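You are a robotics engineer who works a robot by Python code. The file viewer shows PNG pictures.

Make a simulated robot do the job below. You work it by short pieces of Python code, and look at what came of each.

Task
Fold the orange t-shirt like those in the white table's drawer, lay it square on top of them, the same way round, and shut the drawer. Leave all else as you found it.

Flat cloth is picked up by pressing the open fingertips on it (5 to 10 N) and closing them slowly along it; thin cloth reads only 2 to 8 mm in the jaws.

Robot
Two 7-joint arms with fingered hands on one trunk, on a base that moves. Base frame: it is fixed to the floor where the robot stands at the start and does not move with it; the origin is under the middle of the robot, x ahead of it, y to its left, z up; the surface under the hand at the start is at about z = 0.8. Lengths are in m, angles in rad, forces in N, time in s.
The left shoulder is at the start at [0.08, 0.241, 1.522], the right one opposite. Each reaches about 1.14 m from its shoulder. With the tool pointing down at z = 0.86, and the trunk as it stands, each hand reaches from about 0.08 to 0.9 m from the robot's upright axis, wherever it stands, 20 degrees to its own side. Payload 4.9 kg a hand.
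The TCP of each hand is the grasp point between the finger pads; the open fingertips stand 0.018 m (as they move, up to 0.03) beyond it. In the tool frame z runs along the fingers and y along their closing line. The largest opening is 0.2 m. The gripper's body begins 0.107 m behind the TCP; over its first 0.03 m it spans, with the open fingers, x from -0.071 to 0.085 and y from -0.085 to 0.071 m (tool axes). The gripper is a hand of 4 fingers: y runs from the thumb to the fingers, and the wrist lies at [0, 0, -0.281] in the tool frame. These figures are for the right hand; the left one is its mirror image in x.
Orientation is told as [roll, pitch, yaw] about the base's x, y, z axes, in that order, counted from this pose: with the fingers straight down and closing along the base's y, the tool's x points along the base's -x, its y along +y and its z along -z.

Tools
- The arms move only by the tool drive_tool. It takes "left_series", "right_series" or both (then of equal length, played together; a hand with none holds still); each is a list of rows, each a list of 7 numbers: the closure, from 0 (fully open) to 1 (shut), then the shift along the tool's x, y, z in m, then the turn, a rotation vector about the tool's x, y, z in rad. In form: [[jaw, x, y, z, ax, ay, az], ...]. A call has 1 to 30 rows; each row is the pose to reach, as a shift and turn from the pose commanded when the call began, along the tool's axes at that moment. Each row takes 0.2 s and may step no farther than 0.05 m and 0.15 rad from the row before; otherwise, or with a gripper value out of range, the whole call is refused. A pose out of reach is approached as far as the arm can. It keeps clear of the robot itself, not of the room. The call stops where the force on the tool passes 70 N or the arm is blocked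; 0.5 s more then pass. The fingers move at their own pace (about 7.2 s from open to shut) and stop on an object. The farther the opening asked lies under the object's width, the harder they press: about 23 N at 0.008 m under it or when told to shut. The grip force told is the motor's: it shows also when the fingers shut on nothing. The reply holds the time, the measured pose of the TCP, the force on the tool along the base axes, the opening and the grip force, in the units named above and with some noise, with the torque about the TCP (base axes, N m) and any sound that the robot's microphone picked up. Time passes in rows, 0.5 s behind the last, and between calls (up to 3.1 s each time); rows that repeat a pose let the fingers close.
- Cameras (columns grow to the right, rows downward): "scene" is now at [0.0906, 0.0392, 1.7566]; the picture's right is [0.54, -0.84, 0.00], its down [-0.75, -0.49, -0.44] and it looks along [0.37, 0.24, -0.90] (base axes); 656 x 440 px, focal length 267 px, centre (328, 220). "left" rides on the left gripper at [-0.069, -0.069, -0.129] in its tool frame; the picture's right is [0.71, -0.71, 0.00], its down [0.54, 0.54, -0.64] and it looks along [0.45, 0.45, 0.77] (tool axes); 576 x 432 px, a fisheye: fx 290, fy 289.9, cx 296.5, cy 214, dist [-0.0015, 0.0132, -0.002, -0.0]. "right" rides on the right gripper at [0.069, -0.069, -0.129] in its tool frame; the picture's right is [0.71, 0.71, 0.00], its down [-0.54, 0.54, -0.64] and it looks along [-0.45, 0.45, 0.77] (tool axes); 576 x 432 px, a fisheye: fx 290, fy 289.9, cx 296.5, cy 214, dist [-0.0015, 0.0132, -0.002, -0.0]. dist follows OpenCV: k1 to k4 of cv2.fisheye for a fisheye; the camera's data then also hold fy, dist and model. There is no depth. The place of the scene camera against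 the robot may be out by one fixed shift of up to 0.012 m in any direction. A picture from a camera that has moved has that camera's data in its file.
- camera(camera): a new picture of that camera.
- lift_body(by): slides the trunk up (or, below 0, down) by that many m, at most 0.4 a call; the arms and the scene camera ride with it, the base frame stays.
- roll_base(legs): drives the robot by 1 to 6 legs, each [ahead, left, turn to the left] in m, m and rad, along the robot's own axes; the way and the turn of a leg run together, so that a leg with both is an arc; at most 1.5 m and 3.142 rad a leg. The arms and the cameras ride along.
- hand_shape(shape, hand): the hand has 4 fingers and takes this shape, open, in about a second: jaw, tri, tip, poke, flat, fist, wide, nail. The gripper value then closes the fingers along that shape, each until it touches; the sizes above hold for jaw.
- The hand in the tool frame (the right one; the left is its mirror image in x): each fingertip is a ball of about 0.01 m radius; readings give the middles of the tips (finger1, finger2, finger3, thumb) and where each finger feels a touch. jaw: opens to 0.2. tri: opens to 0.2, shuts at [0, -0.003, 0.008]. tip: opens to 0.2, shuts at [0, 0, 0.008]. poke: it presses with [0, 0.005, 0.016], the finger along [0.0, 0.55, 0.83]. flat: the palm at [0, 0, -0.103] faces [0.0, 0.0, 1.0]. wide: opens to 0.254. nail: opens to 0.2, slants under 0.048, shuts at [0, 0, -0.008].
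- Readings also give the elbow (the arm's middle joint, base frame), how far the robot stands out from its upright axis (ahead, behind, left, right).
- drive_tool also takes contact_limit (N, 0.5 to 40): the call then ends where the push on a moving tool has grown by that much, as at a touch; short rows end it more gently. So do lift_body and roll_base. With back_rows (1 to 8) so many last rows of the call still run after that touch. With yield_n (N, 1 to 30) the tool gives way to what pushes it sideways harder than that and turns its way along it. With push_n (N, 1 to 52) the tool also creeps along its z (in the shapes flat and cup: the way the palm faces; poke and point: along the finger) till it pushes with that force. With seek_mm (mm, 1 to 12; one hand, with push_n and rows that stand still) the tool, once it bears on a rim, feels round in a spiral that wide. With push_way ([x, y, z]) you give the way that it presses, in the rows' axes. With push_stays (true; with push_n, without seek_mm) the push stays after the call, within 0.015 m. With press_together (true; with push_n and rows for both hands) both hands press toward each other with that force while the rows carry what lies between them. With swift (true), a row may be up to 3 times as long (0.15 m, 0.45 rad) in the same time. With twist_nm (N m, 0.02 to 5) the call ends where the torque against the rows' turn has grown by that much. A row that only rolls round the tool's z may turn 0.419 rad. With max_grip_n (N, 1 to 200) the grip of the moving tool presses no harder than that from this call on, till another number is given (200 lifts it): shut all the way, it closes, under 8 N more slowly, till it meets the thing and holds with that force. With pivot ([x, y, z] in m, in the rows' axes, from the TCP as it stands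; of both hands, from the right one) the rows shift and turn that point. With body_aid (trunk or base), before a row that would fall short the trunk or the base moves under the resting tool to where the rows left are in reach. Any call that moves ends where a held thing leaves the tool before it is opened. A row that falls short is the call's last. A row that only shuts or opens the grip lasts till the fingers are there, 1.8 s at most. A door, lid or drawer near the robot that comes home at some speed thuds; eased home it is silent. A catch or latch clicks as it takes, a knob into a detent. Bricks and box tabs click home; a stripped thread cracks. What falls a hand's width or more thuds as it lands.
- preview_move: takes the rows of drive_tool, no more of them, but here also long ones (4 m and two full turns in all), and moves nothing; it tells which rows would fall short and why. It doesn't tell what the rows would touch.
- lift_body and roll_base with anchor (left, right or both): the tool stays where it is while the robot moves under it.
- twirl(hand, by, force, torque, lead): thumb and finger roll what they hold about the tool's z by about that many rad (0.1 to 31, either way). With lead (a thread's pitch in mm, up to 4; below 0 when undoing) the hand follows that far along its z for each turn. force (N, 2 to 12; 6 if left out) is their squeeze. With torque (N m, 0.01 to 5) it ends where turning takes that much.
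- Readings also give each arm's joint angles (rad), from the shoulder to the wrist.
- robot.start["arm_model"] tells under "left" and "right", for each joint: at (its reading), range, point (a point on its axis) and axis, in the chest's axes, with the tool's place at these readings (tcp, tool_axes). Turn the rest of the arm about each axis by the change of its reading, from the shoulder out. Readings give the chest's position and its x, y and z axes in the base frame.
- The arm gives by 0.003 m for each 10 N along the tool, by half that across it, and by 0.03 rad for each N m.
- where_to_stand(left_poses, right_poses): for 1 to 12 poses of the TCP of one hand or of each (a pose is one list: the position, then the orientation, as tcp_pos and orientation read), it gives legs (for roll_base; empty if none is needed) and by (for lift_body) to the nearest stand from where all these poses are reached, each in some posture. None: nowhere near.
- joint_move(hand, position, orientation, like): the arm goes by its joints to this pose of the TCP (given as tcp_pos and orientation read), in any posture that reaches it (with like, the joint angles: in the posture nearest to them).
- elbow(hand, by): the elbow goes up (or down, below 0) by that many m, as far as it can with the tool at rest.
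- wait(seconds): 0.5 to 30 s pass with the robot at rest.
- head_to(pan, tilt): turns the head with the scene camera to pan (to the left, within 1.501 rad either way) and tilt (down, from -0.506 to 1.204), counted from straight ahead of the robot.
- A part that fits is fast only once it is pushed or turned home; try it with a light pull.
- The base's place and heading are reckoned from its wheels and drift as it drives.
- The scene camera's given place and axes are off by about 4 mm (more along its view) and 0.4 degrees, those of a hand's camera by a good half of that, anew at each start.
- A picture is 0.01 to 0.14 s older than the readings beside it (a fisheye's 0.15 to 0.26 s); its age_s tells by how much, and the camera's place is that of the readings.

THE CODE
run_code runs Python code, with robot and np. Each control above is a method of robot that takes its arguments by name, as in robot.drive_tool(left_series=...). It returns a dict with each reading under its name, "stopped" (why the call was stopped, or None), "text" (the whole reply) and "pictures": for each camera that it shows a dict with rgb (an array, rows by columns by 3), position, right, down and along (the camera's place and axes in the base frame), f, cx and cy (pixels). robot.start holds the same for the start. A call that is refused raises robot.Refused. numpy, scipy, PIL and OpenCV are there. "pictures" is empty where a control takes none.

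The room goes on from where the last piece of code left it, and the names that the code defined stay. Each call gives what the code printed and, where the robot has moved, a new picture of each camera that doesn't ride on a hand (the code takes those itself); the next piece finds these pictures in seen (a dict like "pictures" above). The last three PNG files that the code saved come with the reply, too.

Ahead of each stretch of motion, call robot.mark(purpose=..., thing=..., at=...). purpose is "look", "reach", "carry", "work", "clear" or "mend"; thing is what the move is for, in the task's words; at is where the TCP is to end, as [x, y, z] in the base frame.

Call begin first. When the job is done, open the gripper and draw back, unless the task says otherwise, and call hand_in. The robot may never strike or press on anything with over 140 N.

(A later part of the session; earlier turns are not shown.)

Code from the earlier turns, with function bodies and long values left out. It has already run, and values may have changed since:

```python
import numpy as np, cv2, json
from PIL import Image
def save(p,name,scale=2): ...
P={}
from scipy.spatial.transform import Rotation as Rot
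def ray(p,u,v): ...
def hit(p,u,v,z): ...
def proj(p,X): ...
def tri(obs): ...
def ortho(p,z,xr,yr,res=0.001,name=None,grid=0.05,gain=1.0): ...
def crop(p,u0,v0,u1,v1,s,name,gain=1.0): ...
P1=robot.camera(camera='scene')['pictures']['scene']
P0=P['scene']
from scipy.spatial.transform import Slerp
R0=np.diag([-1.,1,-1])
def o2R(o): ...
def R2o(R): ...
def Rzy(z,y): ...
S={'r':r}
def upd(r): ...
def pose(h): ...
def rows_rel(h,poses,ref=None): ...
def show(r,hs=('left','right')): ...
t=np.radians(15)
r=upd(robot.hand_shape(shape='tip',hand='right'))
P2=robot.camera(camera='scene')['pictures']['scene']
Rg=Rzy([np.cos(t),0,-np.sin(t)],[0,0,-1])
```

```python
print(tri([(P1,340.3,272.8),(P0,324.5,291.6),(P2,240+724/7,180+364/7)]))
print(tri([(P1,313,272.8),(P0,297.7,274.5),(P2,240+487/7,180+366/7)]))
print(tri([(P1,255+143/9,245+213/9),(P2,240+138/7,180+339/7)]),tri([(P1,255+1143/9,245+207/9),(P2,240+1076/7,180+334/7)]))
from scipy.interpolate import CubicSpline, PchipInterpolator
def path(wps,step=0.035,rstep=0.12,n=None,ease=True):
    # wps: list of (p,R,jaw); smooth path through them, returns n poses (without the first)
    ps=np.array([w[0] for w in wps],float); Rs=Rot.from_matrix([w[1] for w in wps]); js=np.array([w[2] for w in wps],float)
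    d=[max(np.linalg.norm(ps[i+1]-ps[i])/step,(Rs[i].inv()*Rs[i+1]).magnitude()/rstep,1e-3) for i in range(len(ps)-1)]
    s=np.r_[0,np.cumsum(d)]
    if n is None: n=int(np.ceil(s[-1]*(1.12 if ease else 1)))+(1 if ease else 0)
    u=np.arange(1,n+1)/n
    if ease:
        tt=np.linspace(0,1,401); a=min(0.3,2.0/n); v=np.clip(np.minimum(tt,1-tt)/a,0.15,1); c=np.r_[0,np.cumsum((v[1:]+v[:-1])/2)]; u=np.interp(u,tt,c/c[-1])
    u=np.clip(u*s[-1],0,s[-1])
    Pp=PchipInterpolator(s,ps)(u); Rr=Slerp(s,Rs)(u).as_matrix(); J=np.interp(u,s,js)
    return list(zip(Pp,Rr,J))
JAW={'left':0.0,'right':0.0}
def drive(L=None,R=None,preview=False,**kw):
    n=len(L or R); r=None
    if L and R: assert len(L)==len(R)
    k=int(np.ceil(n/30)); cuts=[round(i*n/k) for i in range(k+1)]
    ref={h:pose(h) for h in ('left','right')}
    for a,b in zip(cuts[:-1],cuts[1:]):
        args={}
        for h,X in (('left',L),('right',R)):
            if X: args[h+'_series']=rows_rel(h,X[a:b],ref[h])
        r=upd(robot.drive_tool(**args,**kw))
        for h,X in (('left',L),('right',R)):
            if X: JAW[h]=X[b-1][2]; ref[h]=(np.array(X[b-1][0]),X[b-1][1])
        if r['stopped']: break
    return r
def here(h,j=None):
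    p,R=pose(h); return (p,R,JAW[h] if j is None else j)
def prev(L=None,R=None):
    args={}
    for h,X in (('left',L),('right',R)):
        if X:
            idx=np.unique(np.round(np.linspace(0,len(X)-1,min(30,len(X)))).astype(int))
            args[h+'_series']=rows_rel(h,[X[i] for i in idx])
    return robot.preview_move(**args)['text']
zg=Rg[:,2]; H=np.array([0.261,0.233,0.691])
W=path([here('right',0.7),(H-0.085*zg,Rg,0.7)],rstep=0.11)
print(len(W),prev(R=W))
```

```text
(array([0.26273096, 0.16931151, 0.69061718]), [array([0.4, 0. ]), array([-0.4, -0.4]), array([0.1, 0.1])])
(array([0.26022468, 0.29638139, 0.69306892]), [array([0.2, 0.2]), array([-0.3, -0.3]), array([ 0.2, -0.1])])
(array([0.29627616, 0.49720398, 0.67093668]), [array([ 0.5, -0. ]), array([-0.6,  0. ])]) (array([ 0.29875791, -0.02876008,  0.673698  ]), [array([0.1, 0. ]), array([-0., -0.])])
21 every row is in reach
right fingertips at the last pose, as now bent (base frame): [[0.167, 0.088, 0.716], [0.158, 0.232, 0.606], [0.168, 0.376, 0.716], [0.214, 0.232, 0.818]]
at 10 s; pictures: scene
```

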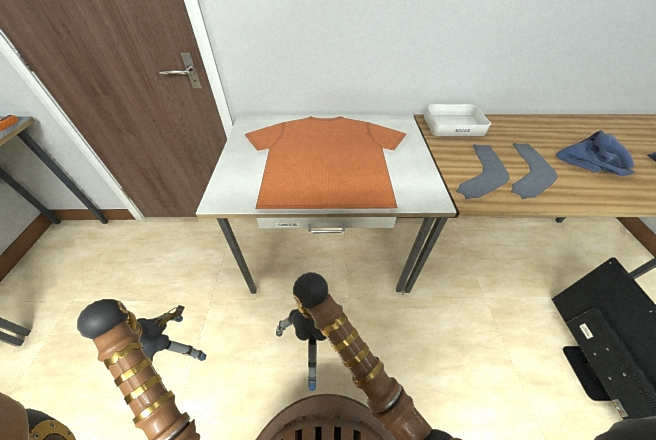

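```python
r=drive(R=W); show(r,['right']); print(r['right_fingertips'])
C1=robot.camera(camera='right')['pictures']['right']
def mark_pts(p,pts,name,s=2):
    im=cv2.resize(p['rgb'],None,fx=s,fy=s,interpolation=cv2.INTER_CUBIC)
    for X in pts:
        u,v=proj(p,X)*s; cv2.circle(im,(int(u),int(v)),4,(0,255,0),1)
    Image.fromarray(im).save(name)
mark_pts(C1,[[0.2627,0.1693,0.691],[0.260,0.2964,0.693],H],'c.png')
```

```text
t 14.9 stopped None base [-0.4851, 0.2263, -0.002] chest [-0.4842, 0.2276, 1.2221]
right [0.1779, 0.2316, 0.7136] [-1.312, 0.002, 1.571] F [0.7, -1.4, 2.6] w 0.0605 grip 0.1 q [-0.702, -0.133, 0.031, 1.834, -1.04, -0.771, -2.053] elb [-0.419, -0.027, 0.773]
  | right joints allow a turn about the tool's z of: [5.061, -0.873]
[[0.1455, 0.0002, -0.0135], [-0.0001, 0.0388, 0.0089], [-0.146, 0.0, -0.0125], [0.0007, -0.0391, 0.0079]]
at 15 s; pictures: scene, c.png
```

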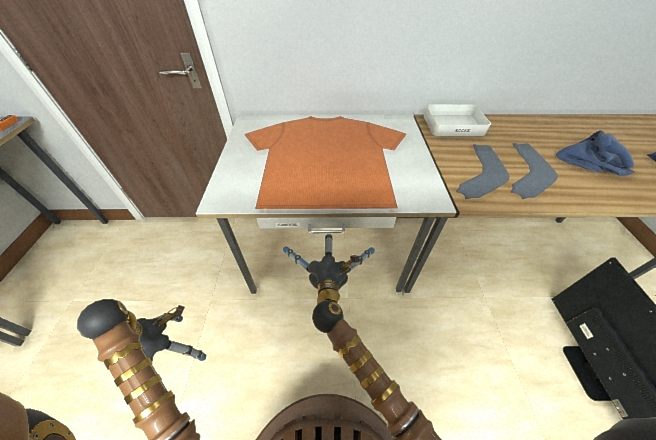

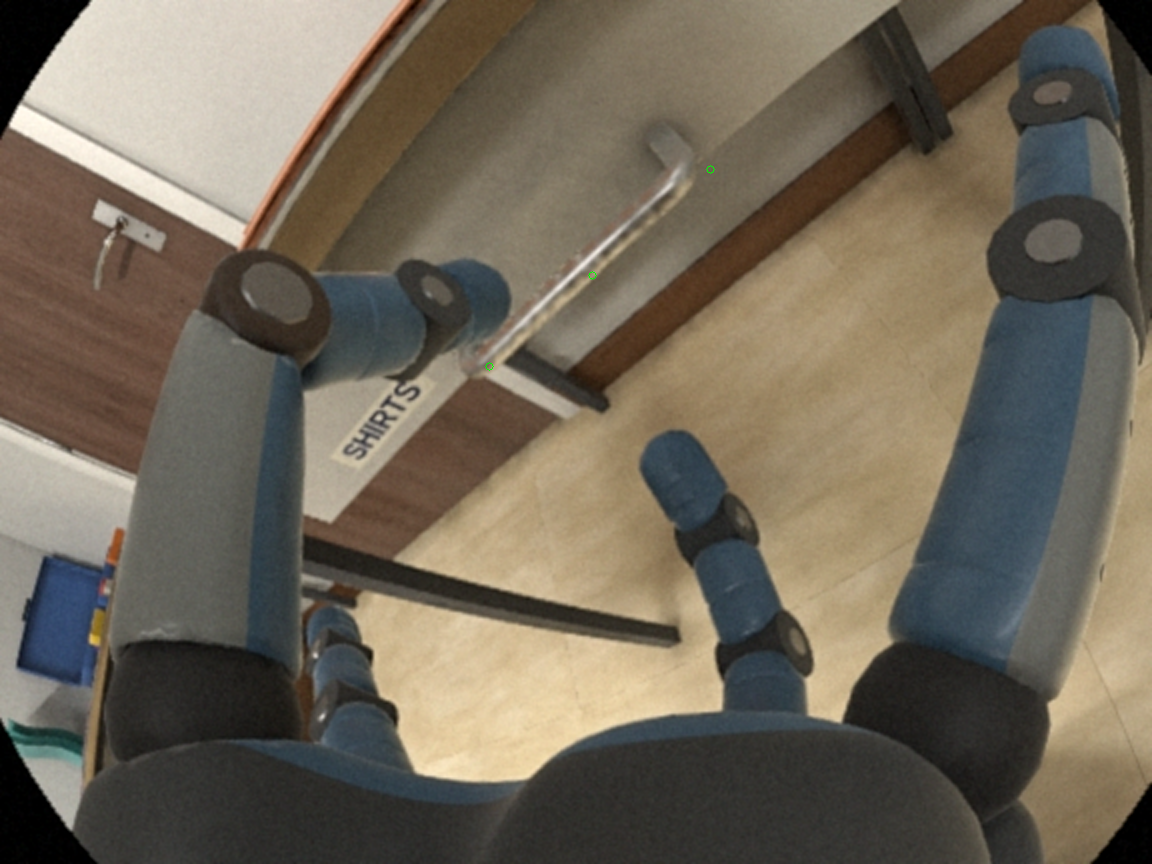

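```python
print(tri([(P1,340.3,272.8),(P0,324.5,291.6),(P2,240+724/7,180+364/7),(C1,685/2,168/2)]))
print(tri([(P1,313,272.8),(P0,297.7,274.5),(P2,240+487/7,180+366/7),(C1,474/2,366/2)]))
print(tri([(P2,240+724/7,180+312/7),(C1,660/2,135/2)]))
print(tri([(P1,255+143/9,245+213/9),(P2,240+138/7,180+339/7),(C1,332/2,521/2)]))
for x in (0.255,0.26,0.265):
    for uv in ((685/2,168/2),(474/2,366/2)):
        d=ray(C1,*uv); print(x,C1['position']+d*(x-C1['position'][0])/d[0])
```

```text
(array([0.25933474, 0.17096441, 0.69863511]), [array([ 0.2, -0.2]), array([-1.3, -0.4]), array([-0.2, -0.5]), array([ 6.9, -2.3])])
(array([0.25704799, 0.29606884, 0.6996475 ]), [array([0.1, 0.1]), array([-0.8, -0. ]), array([ 0.2, -0.5]), array([ 2.2, -0.8])])
(array([0.28635719, 0.17255555, 0.70533501]), [array([-0.8,  0.3]), array([ 2. , -3.4])])
(array([0.28984638, 0.49536876, 0.6782326 ]), [array([0.4, 0.3]), array([-0.8,  0.1]), array([-0.3, -1.6])])
0.255 [0.255      0.17563183 0.70358228]
0.255 [0.255      0.29639962 0.70192861]
0.26 [0.26       0.17599159 0.70057473]
0.26 [0.26       0.30004289 0.6988761 ]
0.265 [0.265      0.17635134 0.69756718]
0.265 [0.265      0.30368617 0.69582359]
at 15 s; pictures: none, as the robot has not moved
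```

```python
H=np.array([0.258,0.236,0.701])
W=path([here('right',0.82),(H-0.035*zg,Rg,0.82)],step=0.02,ease=False)
r=drive(R=W)
W=path([here('right',0.82),(H+0.003*zg,Rg,0.82)],step=0.01,ease=False)
r=drive(R=W,contact_limit=6); show(r,['right']); print(r['right_fingertips'])
C2=robot.camera(camera='right')['pictures']['right']
mark_pts(C2,[[0.258,0.1755,0.701],[0.258,0.298,0.701],H],'c.png')
```

```text
t 17.9 stopped None base [-0.4851, 0.2263, -0.002] chest [-0.4837, 0.2278, 1.2221]
right [0.2609, 0.2356, 0.7004] [-1.307, 0.0, 1.576] F [-1.7, 1.1, -0.7] w 0.0355 grip 0.2 q [-0.644, 0.021, 0.084, 1.646, -0.986, -0.656, -2.108] elb [-0.363, 0.013, 0.776]
  | right joints allow a turn about the tool's z of: [5.061, -0.873]
[[0.1469, -0.0002, -0.0133], [-0.0002, 0.0271, 0.0086], [-0.1461, -0.0004, -0.0125], [0.0005, -0.0284, 0.0079]]
at 18 s; pictures: scene, c.png
```

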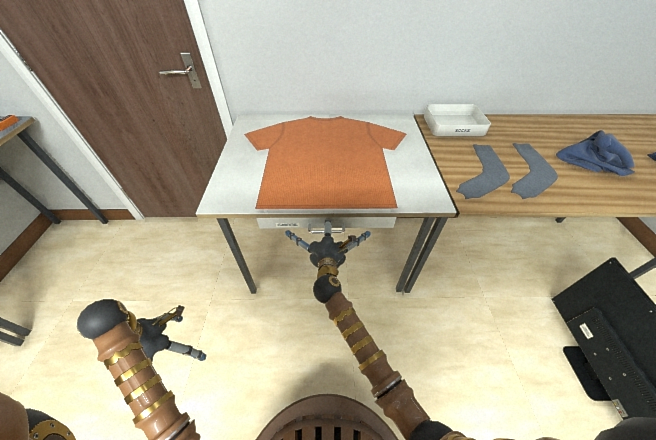

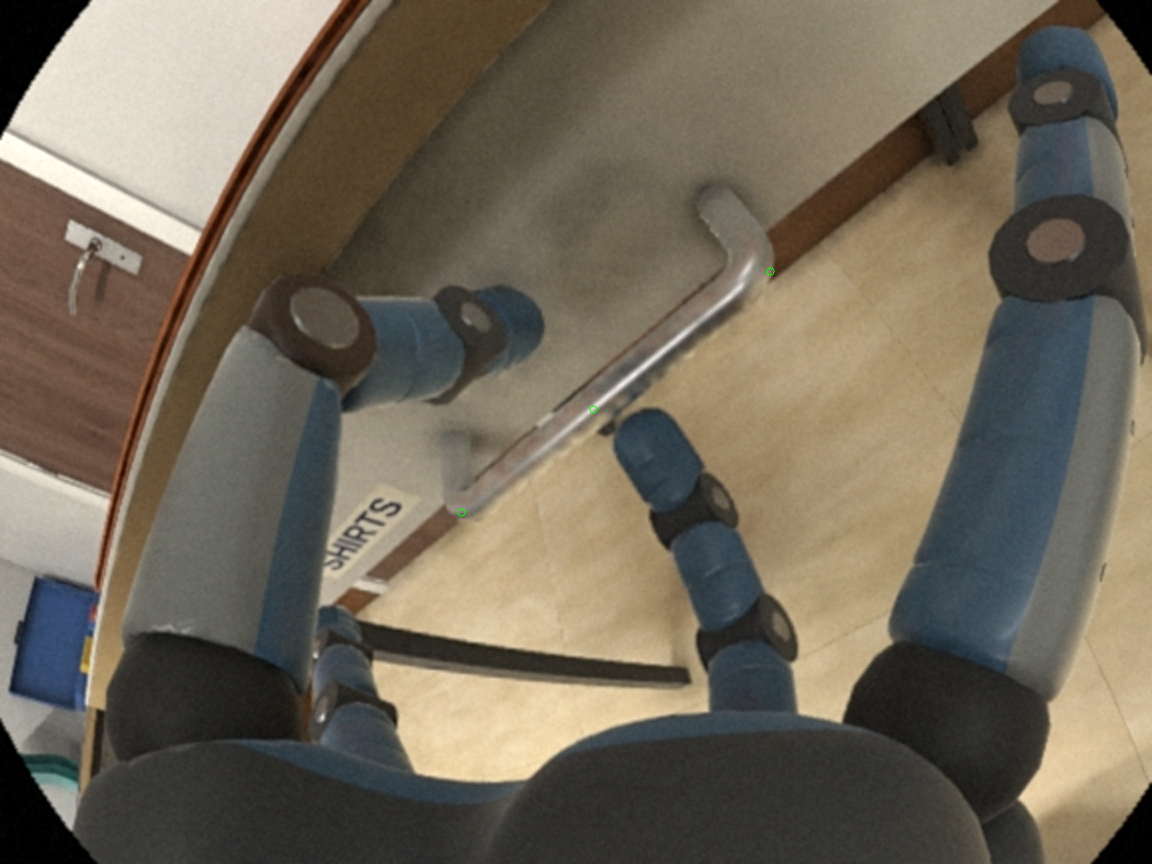

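```python
print(tri([(C1,685/2,168/2),(C2,750/2,265/2)]))
print(tri([(C1,474/2,366/2),(C2,460/2,503/2)]))
print(tri([(C1,660/2,135/2),(C2,716/2,203/2)]))
print(tri([(C1,332/2,521/2),(C2,0,0)]) if 0 else '')
```

```text
(array([0.27199311, 0.17835127, 0.69371582]), [array([-1.7,  0.9]), array([ 2.5, -1.3])])
(array([0.26810437, 0.30610276, 0.69461429]), [array([-0.7, -0.2]), array([0.9, 0.3])])
(array([0.29620187, 0.17673019, 0.69936889]), [array([-0.6,  0.2]), array([ 0.8, -0.4])])
at 18 s; pictures: none, as the robot has not moved
```

```python
H=np.array([0.266,0.237,0.698])
G=H+0.005*zg
W=path([here('right',0.85),(G,Rg,0.85)],step=0.005,ease=False)
r=drive(R=W,contact_limit=6); show(r,['right'])
p,R=pose('right')
r=drive(R=[(p,R,1.0)]*2); show(r,['right']); print(r['right_fingertips'])
C3=robot.camera(camera='right')['pictures']['right']
mark_pts(C3,[H],'c.png')
```

```text
t 19.0 stopped None base [-0.4851, 0.2263, -0.002] chest [-0.4834, 0.2278, 1.222]
right [0.2704, 0.2368, 0.6944] [-1.306, 0.002, 1.566] F [2.4, 0.5, -4.9] w 0.032 grip 10.7 q [-0.639, 0.044, 0.086, 1.607, -1.005, -0.651, -2.087] elb [-0.355, 0.019, 0.777]
  | right_touch: [-, [-0.0005, 0.0109, 0.0008], -, -]
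  | right joints allow a turn about the tool's z of: [5.061, -0.873]
t 20.3 stopped None base [-0.4851, 0.2263, -0.002] chest [-0.4825, 0.2278, 1.222]
right [0.2707, 0.2368, 0.6937] [-1.306, 0.0, 1.567] F [1.6, 0.2, -4.7] w 0.025 grip 23.1 q [-0.639, 0.044, 0.086, 1.607, -1.009, -0.651, -2.084] elb [-0.355, 0.019, 0.777]
  | left_mean force: [0.63, -0.18, 0.84]
  | right_mean force: [2.57, 0.06, -4.55]
  | right_touch: [-, [-0.0005, 0.0097, 0.0011], -, [-0.0005, -0.001, -0.0016]]
  | right joints allow a turn about the tool's z of: [5.061, -0.873]
[[0.1159, 0.0, 0.0065], [0.0002, 0.0153, 0.0054], [-0.1235, -0.0002, 0.0028], [0.0006, -0.0086, -0.0006]]
at 20 s; pictures: scene, c.png
```

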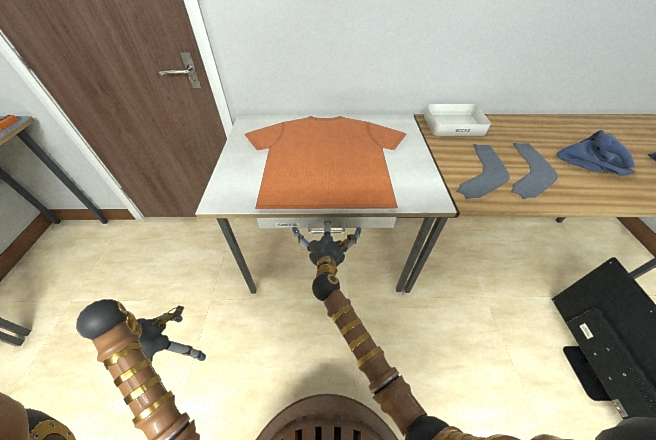

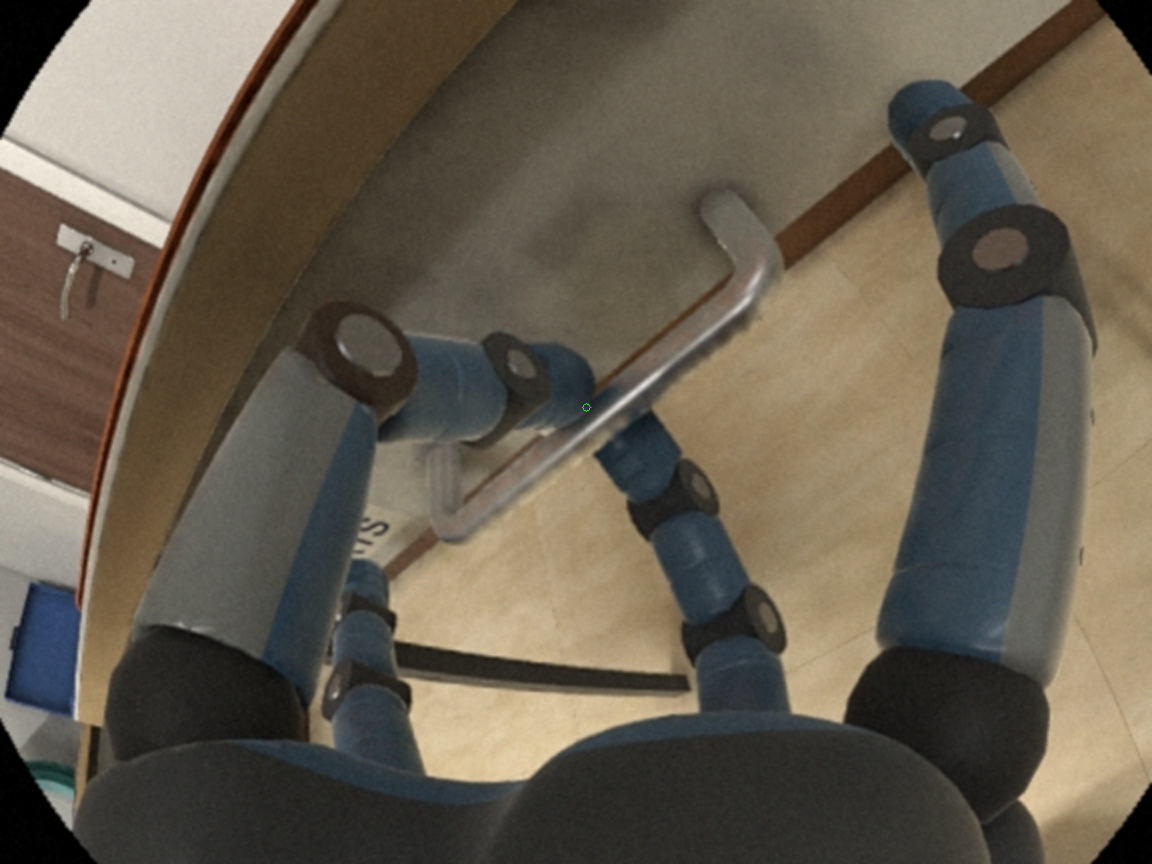

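```python
robot.mark(purpose="work",thing="white table's drawer (pull open)",at=[-0.09,0.237,0.692])
p,R=pose('right')
W=path([(p,R,1.0),(np.array([0.04,0.236,0.692]),R,1.0)],step=0.017)
print(len(W))
r=drive(R=W,yield_n=10); show(r,['right'])
P3=robot.camera(camera='scene')['pictures']['scene']; crop(P3,220,170,440,330,6,'c.png')
```

```text
17
t 24.1 stopped None base [-0.4851, 0.2263, -0.002] chest [-0.484, 0.2269, 1.222]
right [0.0424, 0.234, 0.6936] [-1.307, -0.003, 1.564] F [3.7, -6.3, -3.1] w 0.022 grip 22.9 q [-0.749, -0.342, -0.143, 1.962, -1.251, -0.934, -1.836] elb [-0.492, -0.086, 0.787]
  | right_touch: [-, [0.0017, 0.009, 0.0028], -, [-0.0003, -0.0015, -0.0002]]
  | right joints allow a turn about the tool's z of: [4.887, -1.222]
at 24 s; pictures: scene, c.png
```

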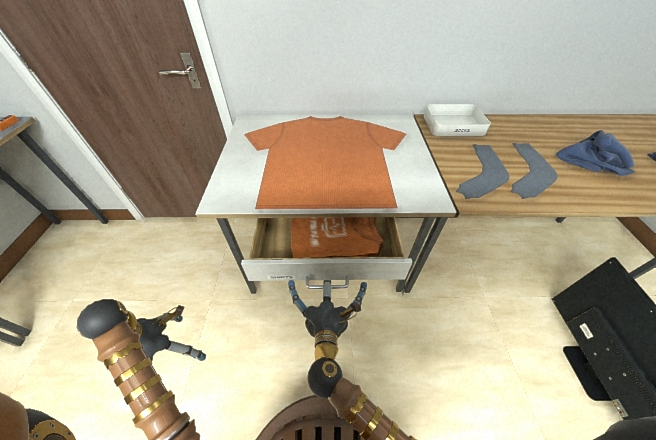

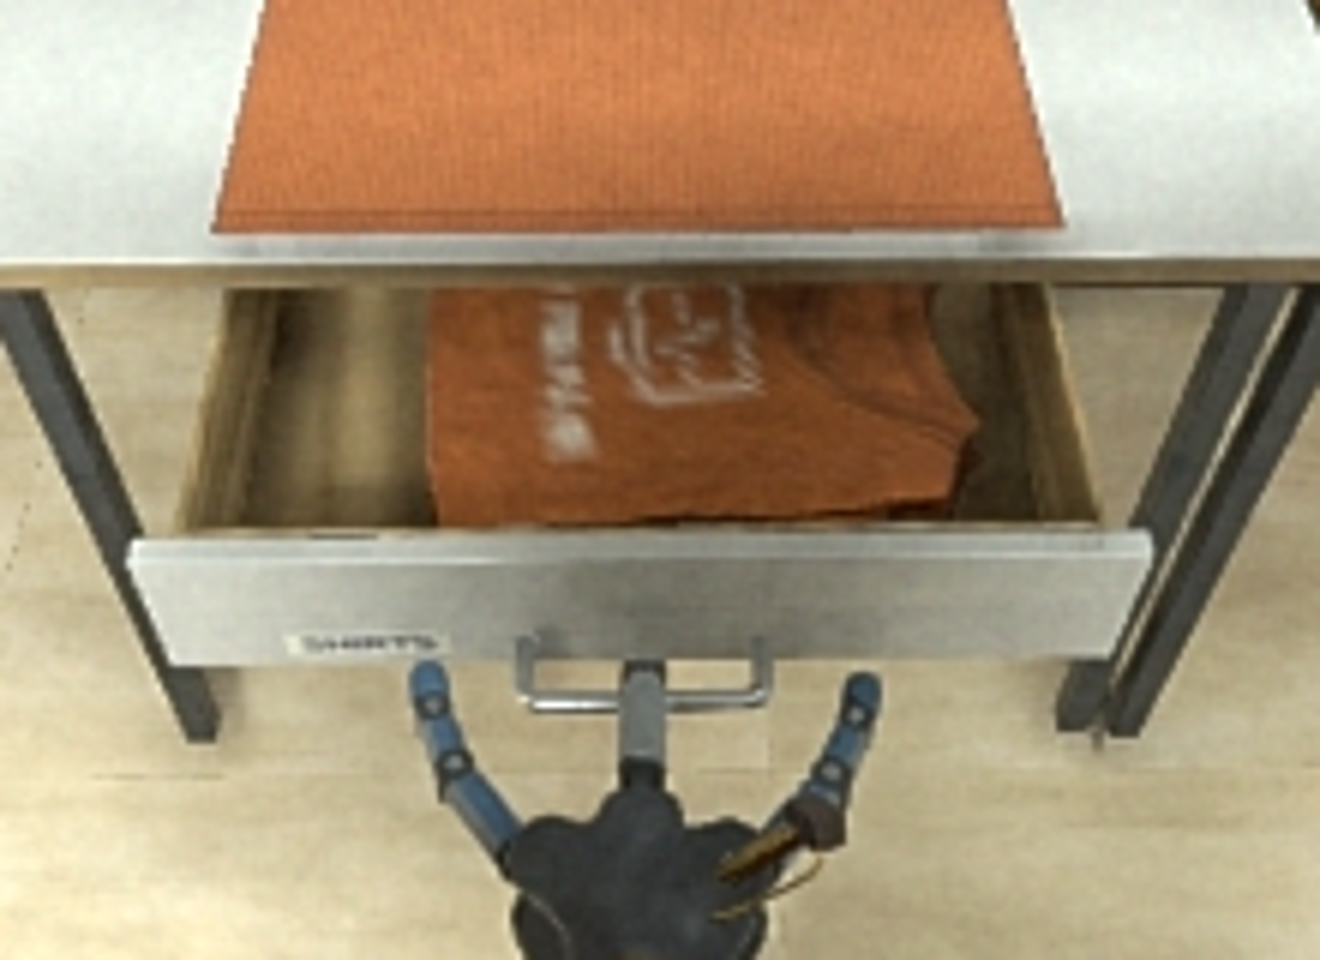

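```python
p,R=pose('right')
W=path([(p,R,1.0),(np.array([-0.11,0.233,0.693]),R,1.0)],step=0.012,ease=False)
r=drive(R=W,contact_limit=10); show(r,['right'])
P4=robot.camera(camera='scene')['pictures']['scene']; crop(P4,220,190,440,350,6,'c.png')
```

```text
t 30.6 stopped None base [-0.4851, 0.2263, -0.002] chest [-0.485, 0.2264, 1.2221]
right [-0.1097, 0.231, 0.693] [-1.309, -0.003, 1.562] F [4.9, -9.4, -1.9] w 0.0203 grip 23.2 q [-0.812, -0.527, -0.365, 2.046, -1.477, -1.15, -1.66] elb [-0.549, -0.143, 0.816]
  | right_touch: [-, [0.0034, 0.009, 0.0034], -, [-0.0006, -0.003, 0.0005]]
  | right joints allow a turn about the tool's z of: [4.538, -1.222]
at 31 s; pictures: scene, c.png
```

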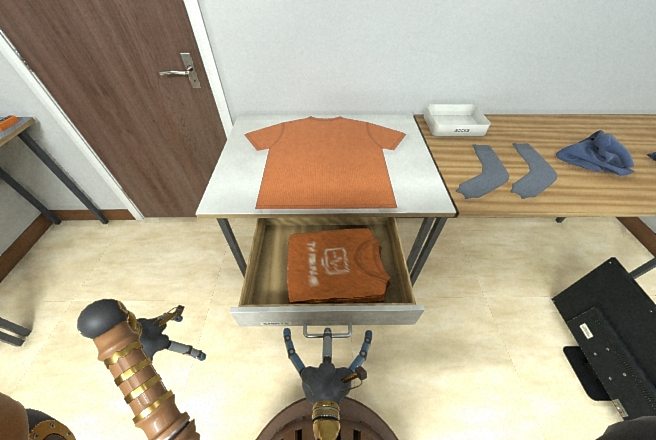

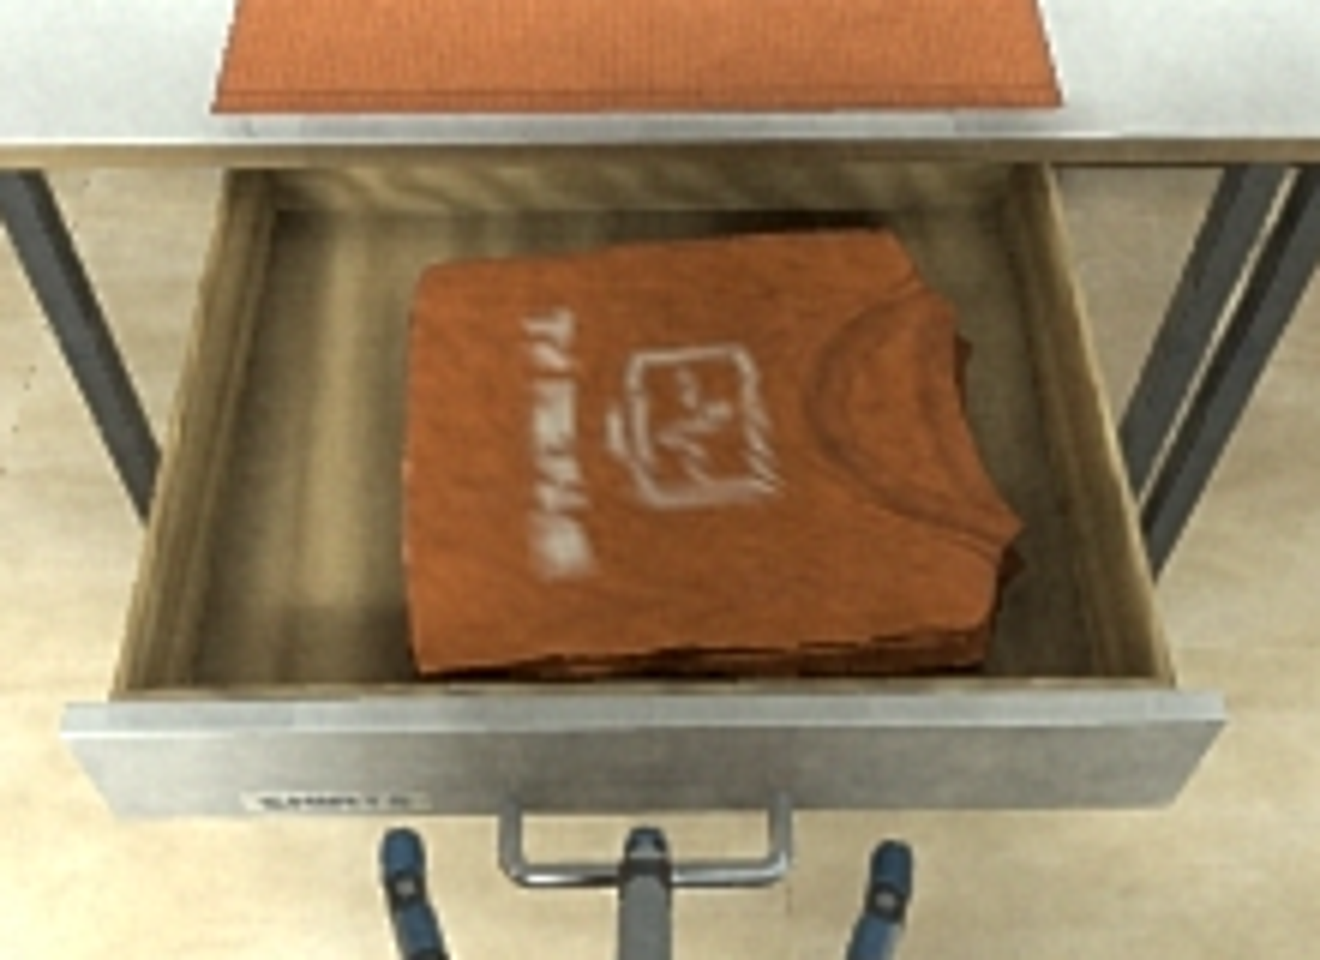

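```python
def avg(cam,n=6):
    ps=[robot.camera(camera=cam)['pictures'][cam] for _ in range(n)]
    p=dict(ps[-1]); p['rgb']=np.mean([q['rgb'].astype(float) for q in ps],0).round().astype(np.uint8); return p
P4=avg('scene',8)
P3s=dict(P3); P3s['position']=P3['position']+np.array([-0.152,-0.003,0])
print('collar tip',tri([(P3s,220+978/6,170+425/6),(P4,220+1022/6,190+527/6)]))
print('print corner',tri([(P3s,220+645/6,170+402/6),(P4,220+655/6,190+500/6)]))
print('print corner2',tri([(P3s,220+760/6,170+388/6),(P4,220+775/6,190+490/6)]))
print('front top L',tri([(P3s,220+128/6,170+560/6),(P4,220+62/6,190+735/6)]))
print('front top R',tri([(P3s,220+1152/6,170+555/6),(P4,220+1227/6,190+718/6)]))
crop(P4,270,215,410,315,10,'c.png',gain=1.5)
ortho(P4,0.72,(-0.15,0.4),(-0.08,0.55),res=0.0005,name='o.png',gain=1.4)
```

```text
collar tip (array([0.06635849, 0.02327852, 0.69595518]), [array([ 0.1, -0.1]), array([-0.1,  0.1])])
print corner (array([0.07828659, 0.22455012, 0.70346485]), [array([ 0.4, -0.2]), array([-0.5,  0.2])])
print corner2 (array([0.07272314, 0.15814469, 0.72408402]), [array([-0.2, -0.1]), array([0.3, 0.1])])
front top L (array([-0.08828184,  0.48364239,  0.79009428]), [array([ 0.2, -0.2]), array([-0.2,  0.2])])
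front top R (array([-0.06902387, -0.03800839,  0.76420499]), [array([ 0.1, -0.1]), array([-0. ,  0.1])])
at 31 s; pictures: c.png, o.png
```

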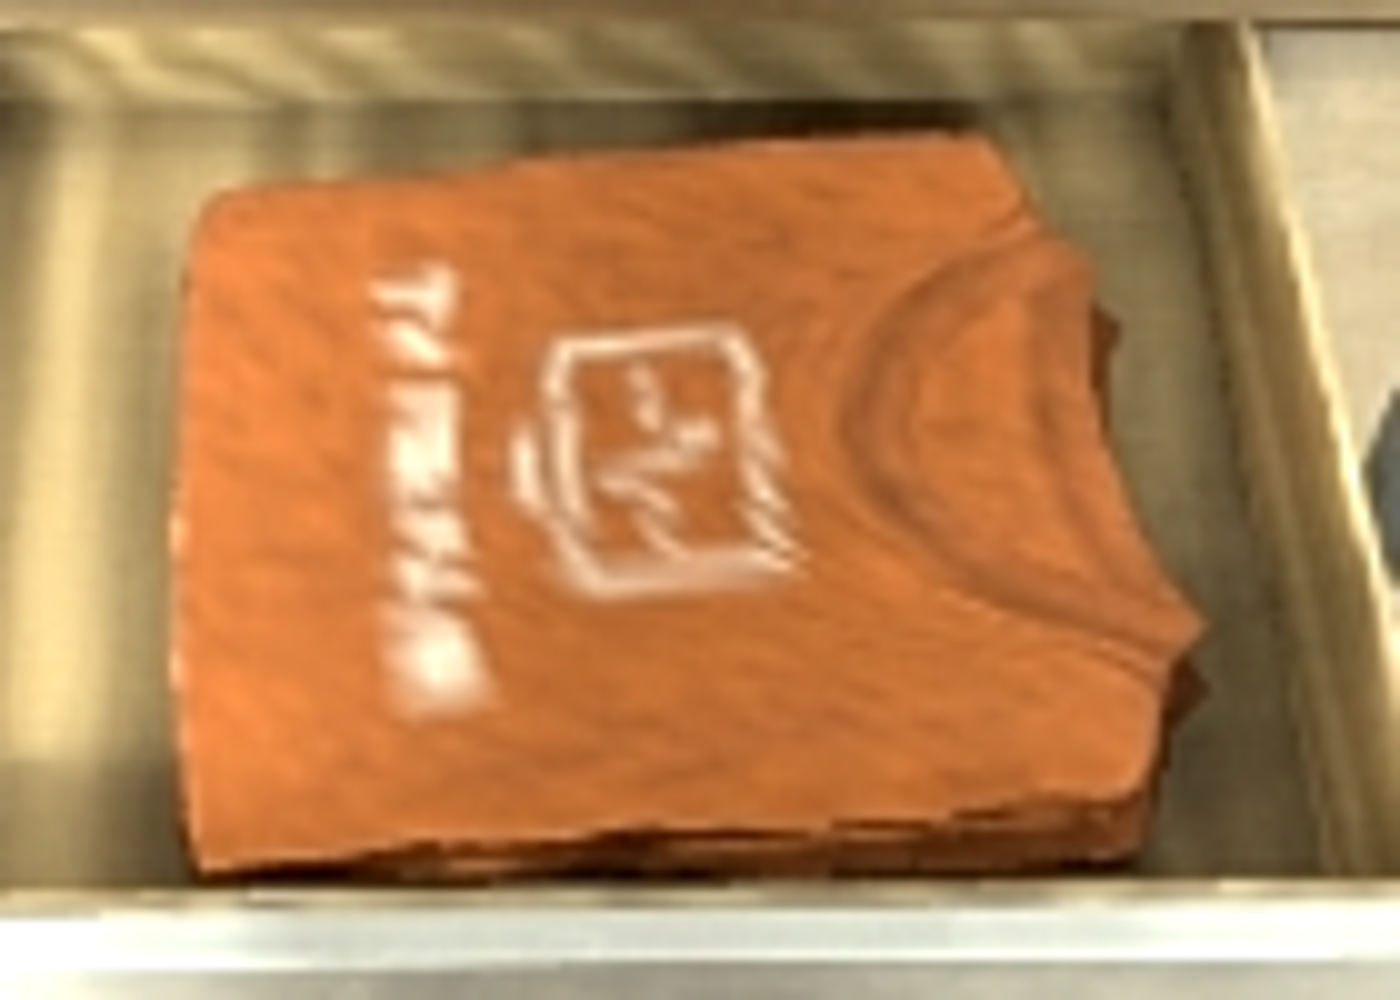

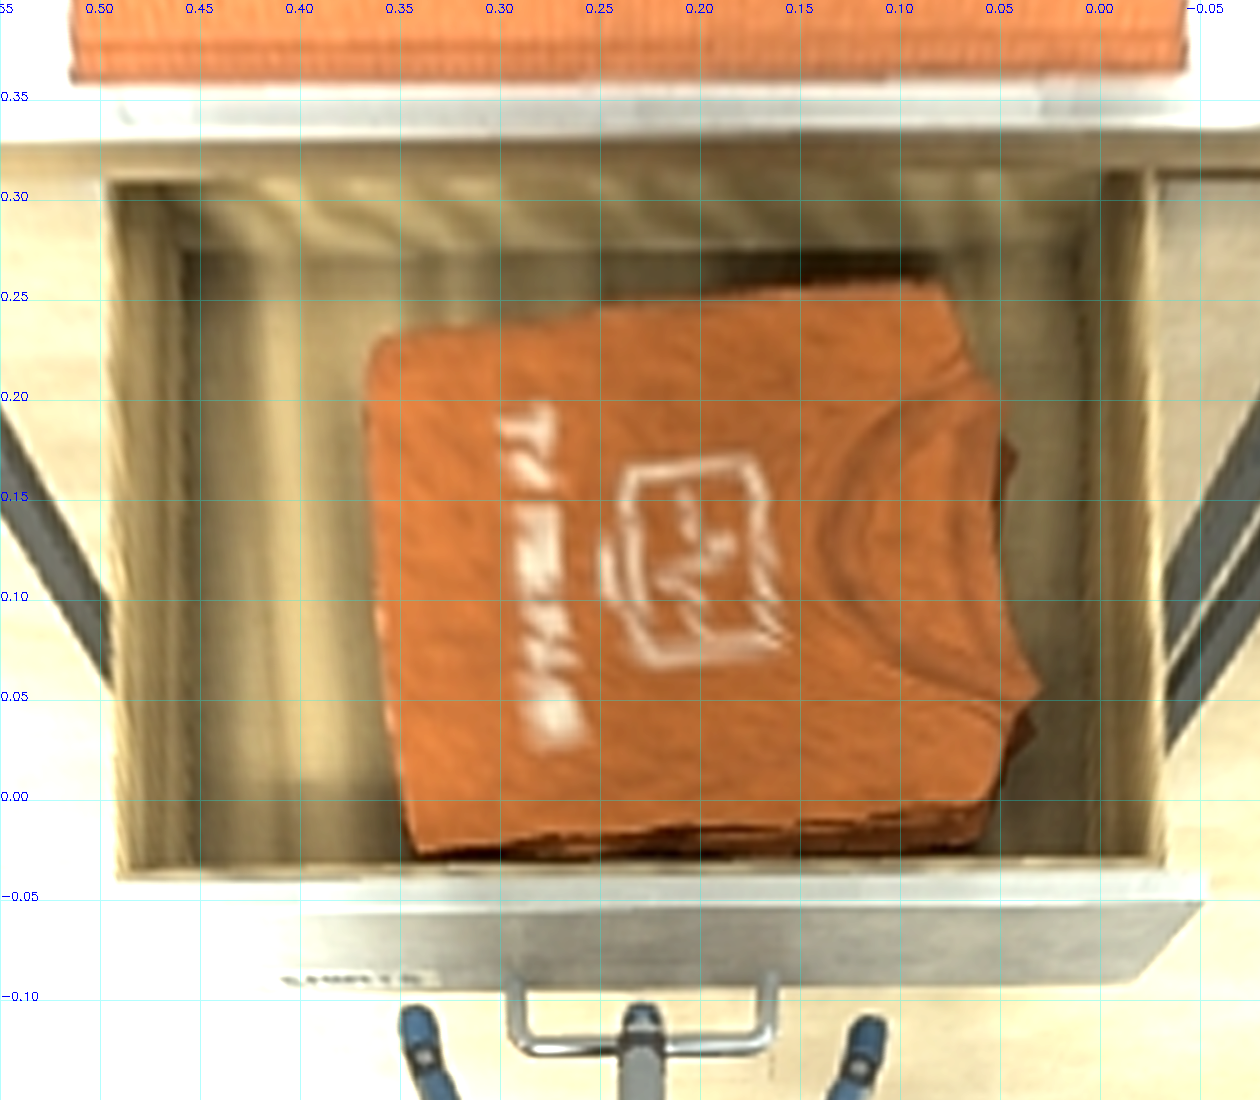

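```python
robot.mark(purpose="work",thing="white table's drawer (push shut to reach the shirt)",at=[0.27,0.237,0.693])
p,R=pose('right')
W=path([(p,R,1.0),(np.array([0.255,0.2355,0.693]),R,1.0)],step=0.022)
r=drive(R=W,yield_n=10); show(r,['right'])
p,R=pose('right')
W=path([(p,R,1.0),(p+np.array([0.019,0,0]),R,1.0)],step=0.005,ease=False)
r=drive(R=W,contact_limit=8); show(r,['right'])
```

```text
t 31.9 stopped stopped in row 4 (right hand): the held thing left the tool; the commanded pose is now the measured one base [-0.485, 0.2264, -0.002] chest [-0.4853, 0.2273, 1.2221]
right [-0.0851, 0.2373, 0.6961] [-1.314, -0.005, 1.581] F [0.1, 0.0, 1.0] w 0.0147 grip 22.4 q [-0.803, -0.503, -0.326, 2.044, -1.442, -1.096, -1.689] elb [-0.541, -0.135, 0.811]
  | right joints allow a turn about the tool's z of: [4.712, -1.222]
  | stopped in row 4 (right hand): the held thing left the tool; the commanded pose is now the measured one
t 33.3 stopped None base [-0.4852, 0.2263, -0.002] chest [-0.4856, 0.2273, 1.2221]
right [-0.069, 0.2366, 0.6951] [-1.312, -0.004, 1.579] F [-5.2, -0.3, -0.4] w 0.0045 grip 0.0 q [-0.792, -0.485, -0.302, 2.037, -1.415, -1.072, -1.71] elb [-0.537, -0.13, 0.808]
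  | right joints allow a turn about the tool's z of: [4.712, -1.222]
at 33 s; pictures: scene
```

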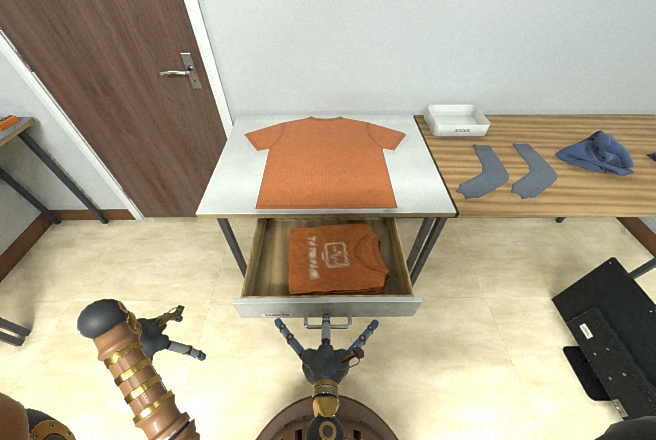

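```python
p,R=pose('right')
W=path([(p,Rg,1.0),(np.array([0.262,0.2385,0.695]),Rg,1.0)],step=0.022)
r=drive(R=W,yield_n=10); show(r,['right'])
if not r['stopped']:
    p,R=pose('right')
    W=path([(p,R,1.0),(p+np.array([0.028,0,0]),R,1.0)],step=0.004,ease=False)
    r=drive(R=W,contact_limit=8); show(r,['right'])
C4=robot.camera(camera='right')['pictures']['right']; save(C4,'c.png')
```

```text
t 37.5 stopped None base [-0.4851, 0.2263, -0.002] chest [-0.4838, 0.2279, 1.2221]
right [0.263, 0.2378, 0.6947] [-1.309, -0.002, 1.571] F [-2.8, 1.8, -3.0] w 0.0 grip 23.0 q [-0.595, 0.03, 0.031, 1.621, -1.014, -0.653, -2.073] elb [-0.36, 0.015, 0.776]
  | right joints allow a turn about the tool's z of: [5.061, -0.873]
t 39.7 stopped stopped in row 8 (right hand): the force on the tool changed by as much as was asked; the commanded pose now lies on the row's line, as far along as the tool got base [-0.4851, 0.2263, -0.002] chest [-0.4838, 0.2278, 1.2221]
right [0.2844, 0.2375, 0.6937] [-1.309, -0.002, 1.571] F [-1.2, -0.3, 1.9] w 0.0 grip 23.0 q [-0.578, 0.07, 0.04, 1.573, -1.005, -0.627, -2.084] elb [-0.344, 0.024, 0.779]
  | right joints allow a turn about the tool's z of: [5.061, -0.873]
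  | heard: thud
  | stopped in row 8 (right hand): the force on the tool changed by as much as was asked; the commanded pose now lies on the row's line, as far along as the tool got
at 40 s; pictures: scene, c.png
```

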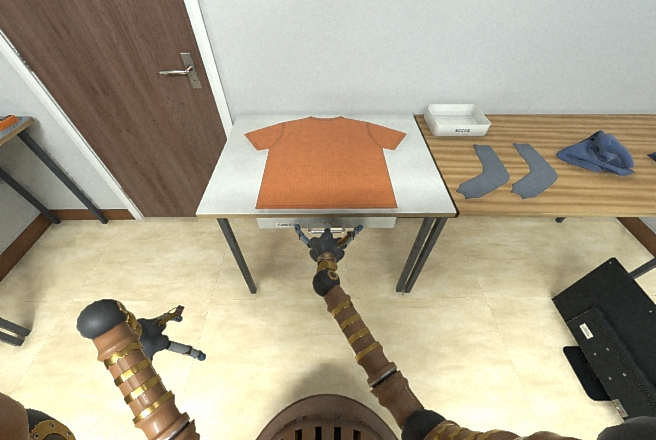

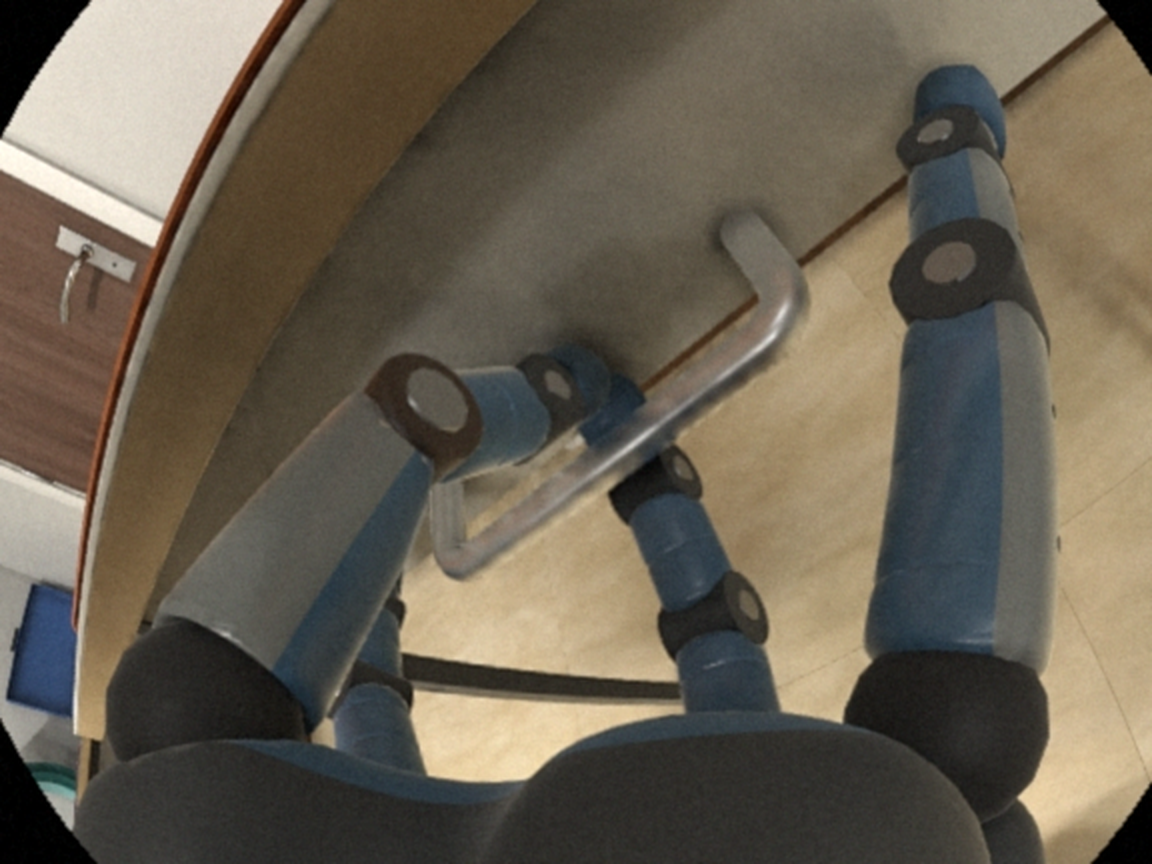

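```python
crop(C2,60,0,220,160,6,'c.png',gain=1.6)
crop(P['left'],280,80,440,200,7,'c2.png',gain=1.2)
def Rz(a): return Rot.from_euler('z',a).as_matrix()
def Rx(a): return Rot.from_euler('x',a).as_matrix()
def Ry(a): return Rot.from_euler('y',a).as_matrix()
def emu(X,stand):
    # poses for a hypothetical stand (x,y,heading,chest z) -> poses for the present one
    if X is None: return None
    b=S['r']['robot x, y, heading']; cz=S['r']['chest position'][2]
    Q=Rz(b[2]-stand[2])
    return [(Q@(np.array(p)-[stand[0],stand[1],stand[3]])+[b[0],b[1],cz],Q@R,j) for p,R,j in X]
def foldpath(x,y0,y1,z0,R,n=10,apex=0.85,tilt=0.6,jaw=1.0,z1=None):
    d=abs(y1-y0)/2; sg=np.sign(y1-y0); out=[]
    if z1 is None: z1=z0+0.012
    for u in np.arange(0,n+1)/n:
        a=np.pi*u
        y=(y0+y1)/2-sg*d*(0.5*np.cos(a)+0.5*(1-2*u))
        z=z0+(z1-z0)*u+apex*d*np.sin(a)
        out.append((np.array([x,y,z]),Rx(-sg*tilt*u*u)@R,jaw))
    return out
for stand in [(0.0,0.36,0,1.52),(0.0,0.24,0,1.52),(0.0,0.36,-0.3,1.52),(0.0,0.45,-0.55,1.52),(0.0,0.24,-0.4,1.52)]:
    L=foldpath(0.735,0.57,0.16,0.82,R0); Rr=foldpath(0.315,0.455,0.275,0.82,R0)
    L=[(L[0][0]+[0,0,0.1],R0,1)]+L; Rr=[(Rr[0][0]+[0,0,0.1],R0,1)]+Rr
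    print(stand,prev(emu(L,stand),emu(Rr,stand)).split('fingertips')[0],'\n')
```

```text
(0.0, 0.36, 0, 1.52) left hand would fall short: row 10, 11, 12 (row 10: the arm is stretched; short by 0.017 m and 0.035 rad; no clear posture reaches the last pose from here; it does with the base 0.0 m ahead and -0.3 to the left and the trunk moved by -0.15; with body_aid the robot looks for a place from which the rows are in reach)
left  

(0.0, 0.24, 0, 1.52) left hand would fall short: row 11, 12 (row 11: the arm is stretched; short by 0.01 m and 0.017 rad; the last pose is in reach with the trunk moved by -0.2 m; with body_aid the robot looks for a place from which the rows are in reach)
left  

(0.0, 0.36, -0.3, 1.52) left hand would fall short: row 11, 12 (row 11: the arm is stretched; short by 0.007 m and 0.017 rad; the last pose is in reach with the trunk moved by -0.2 m; with body_aid the robot looks for a place from which the rows are in reach)
left  

(0.0, 0.45, -0.55, 1.52) left hand would fall short: row 11, 12 (row 11: the arm is stretched; short by 0.005 m and 0.017 rad; the last pose is in reach with the trunk moved by -0.2 m; with body_aid the robot looks for a place from which the rows are in reach)
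left  

(0.0, 0.24, -0.4, 1.52) every row is in reach
left
at 40 s; pictures: scene, c.png, c2.png
```

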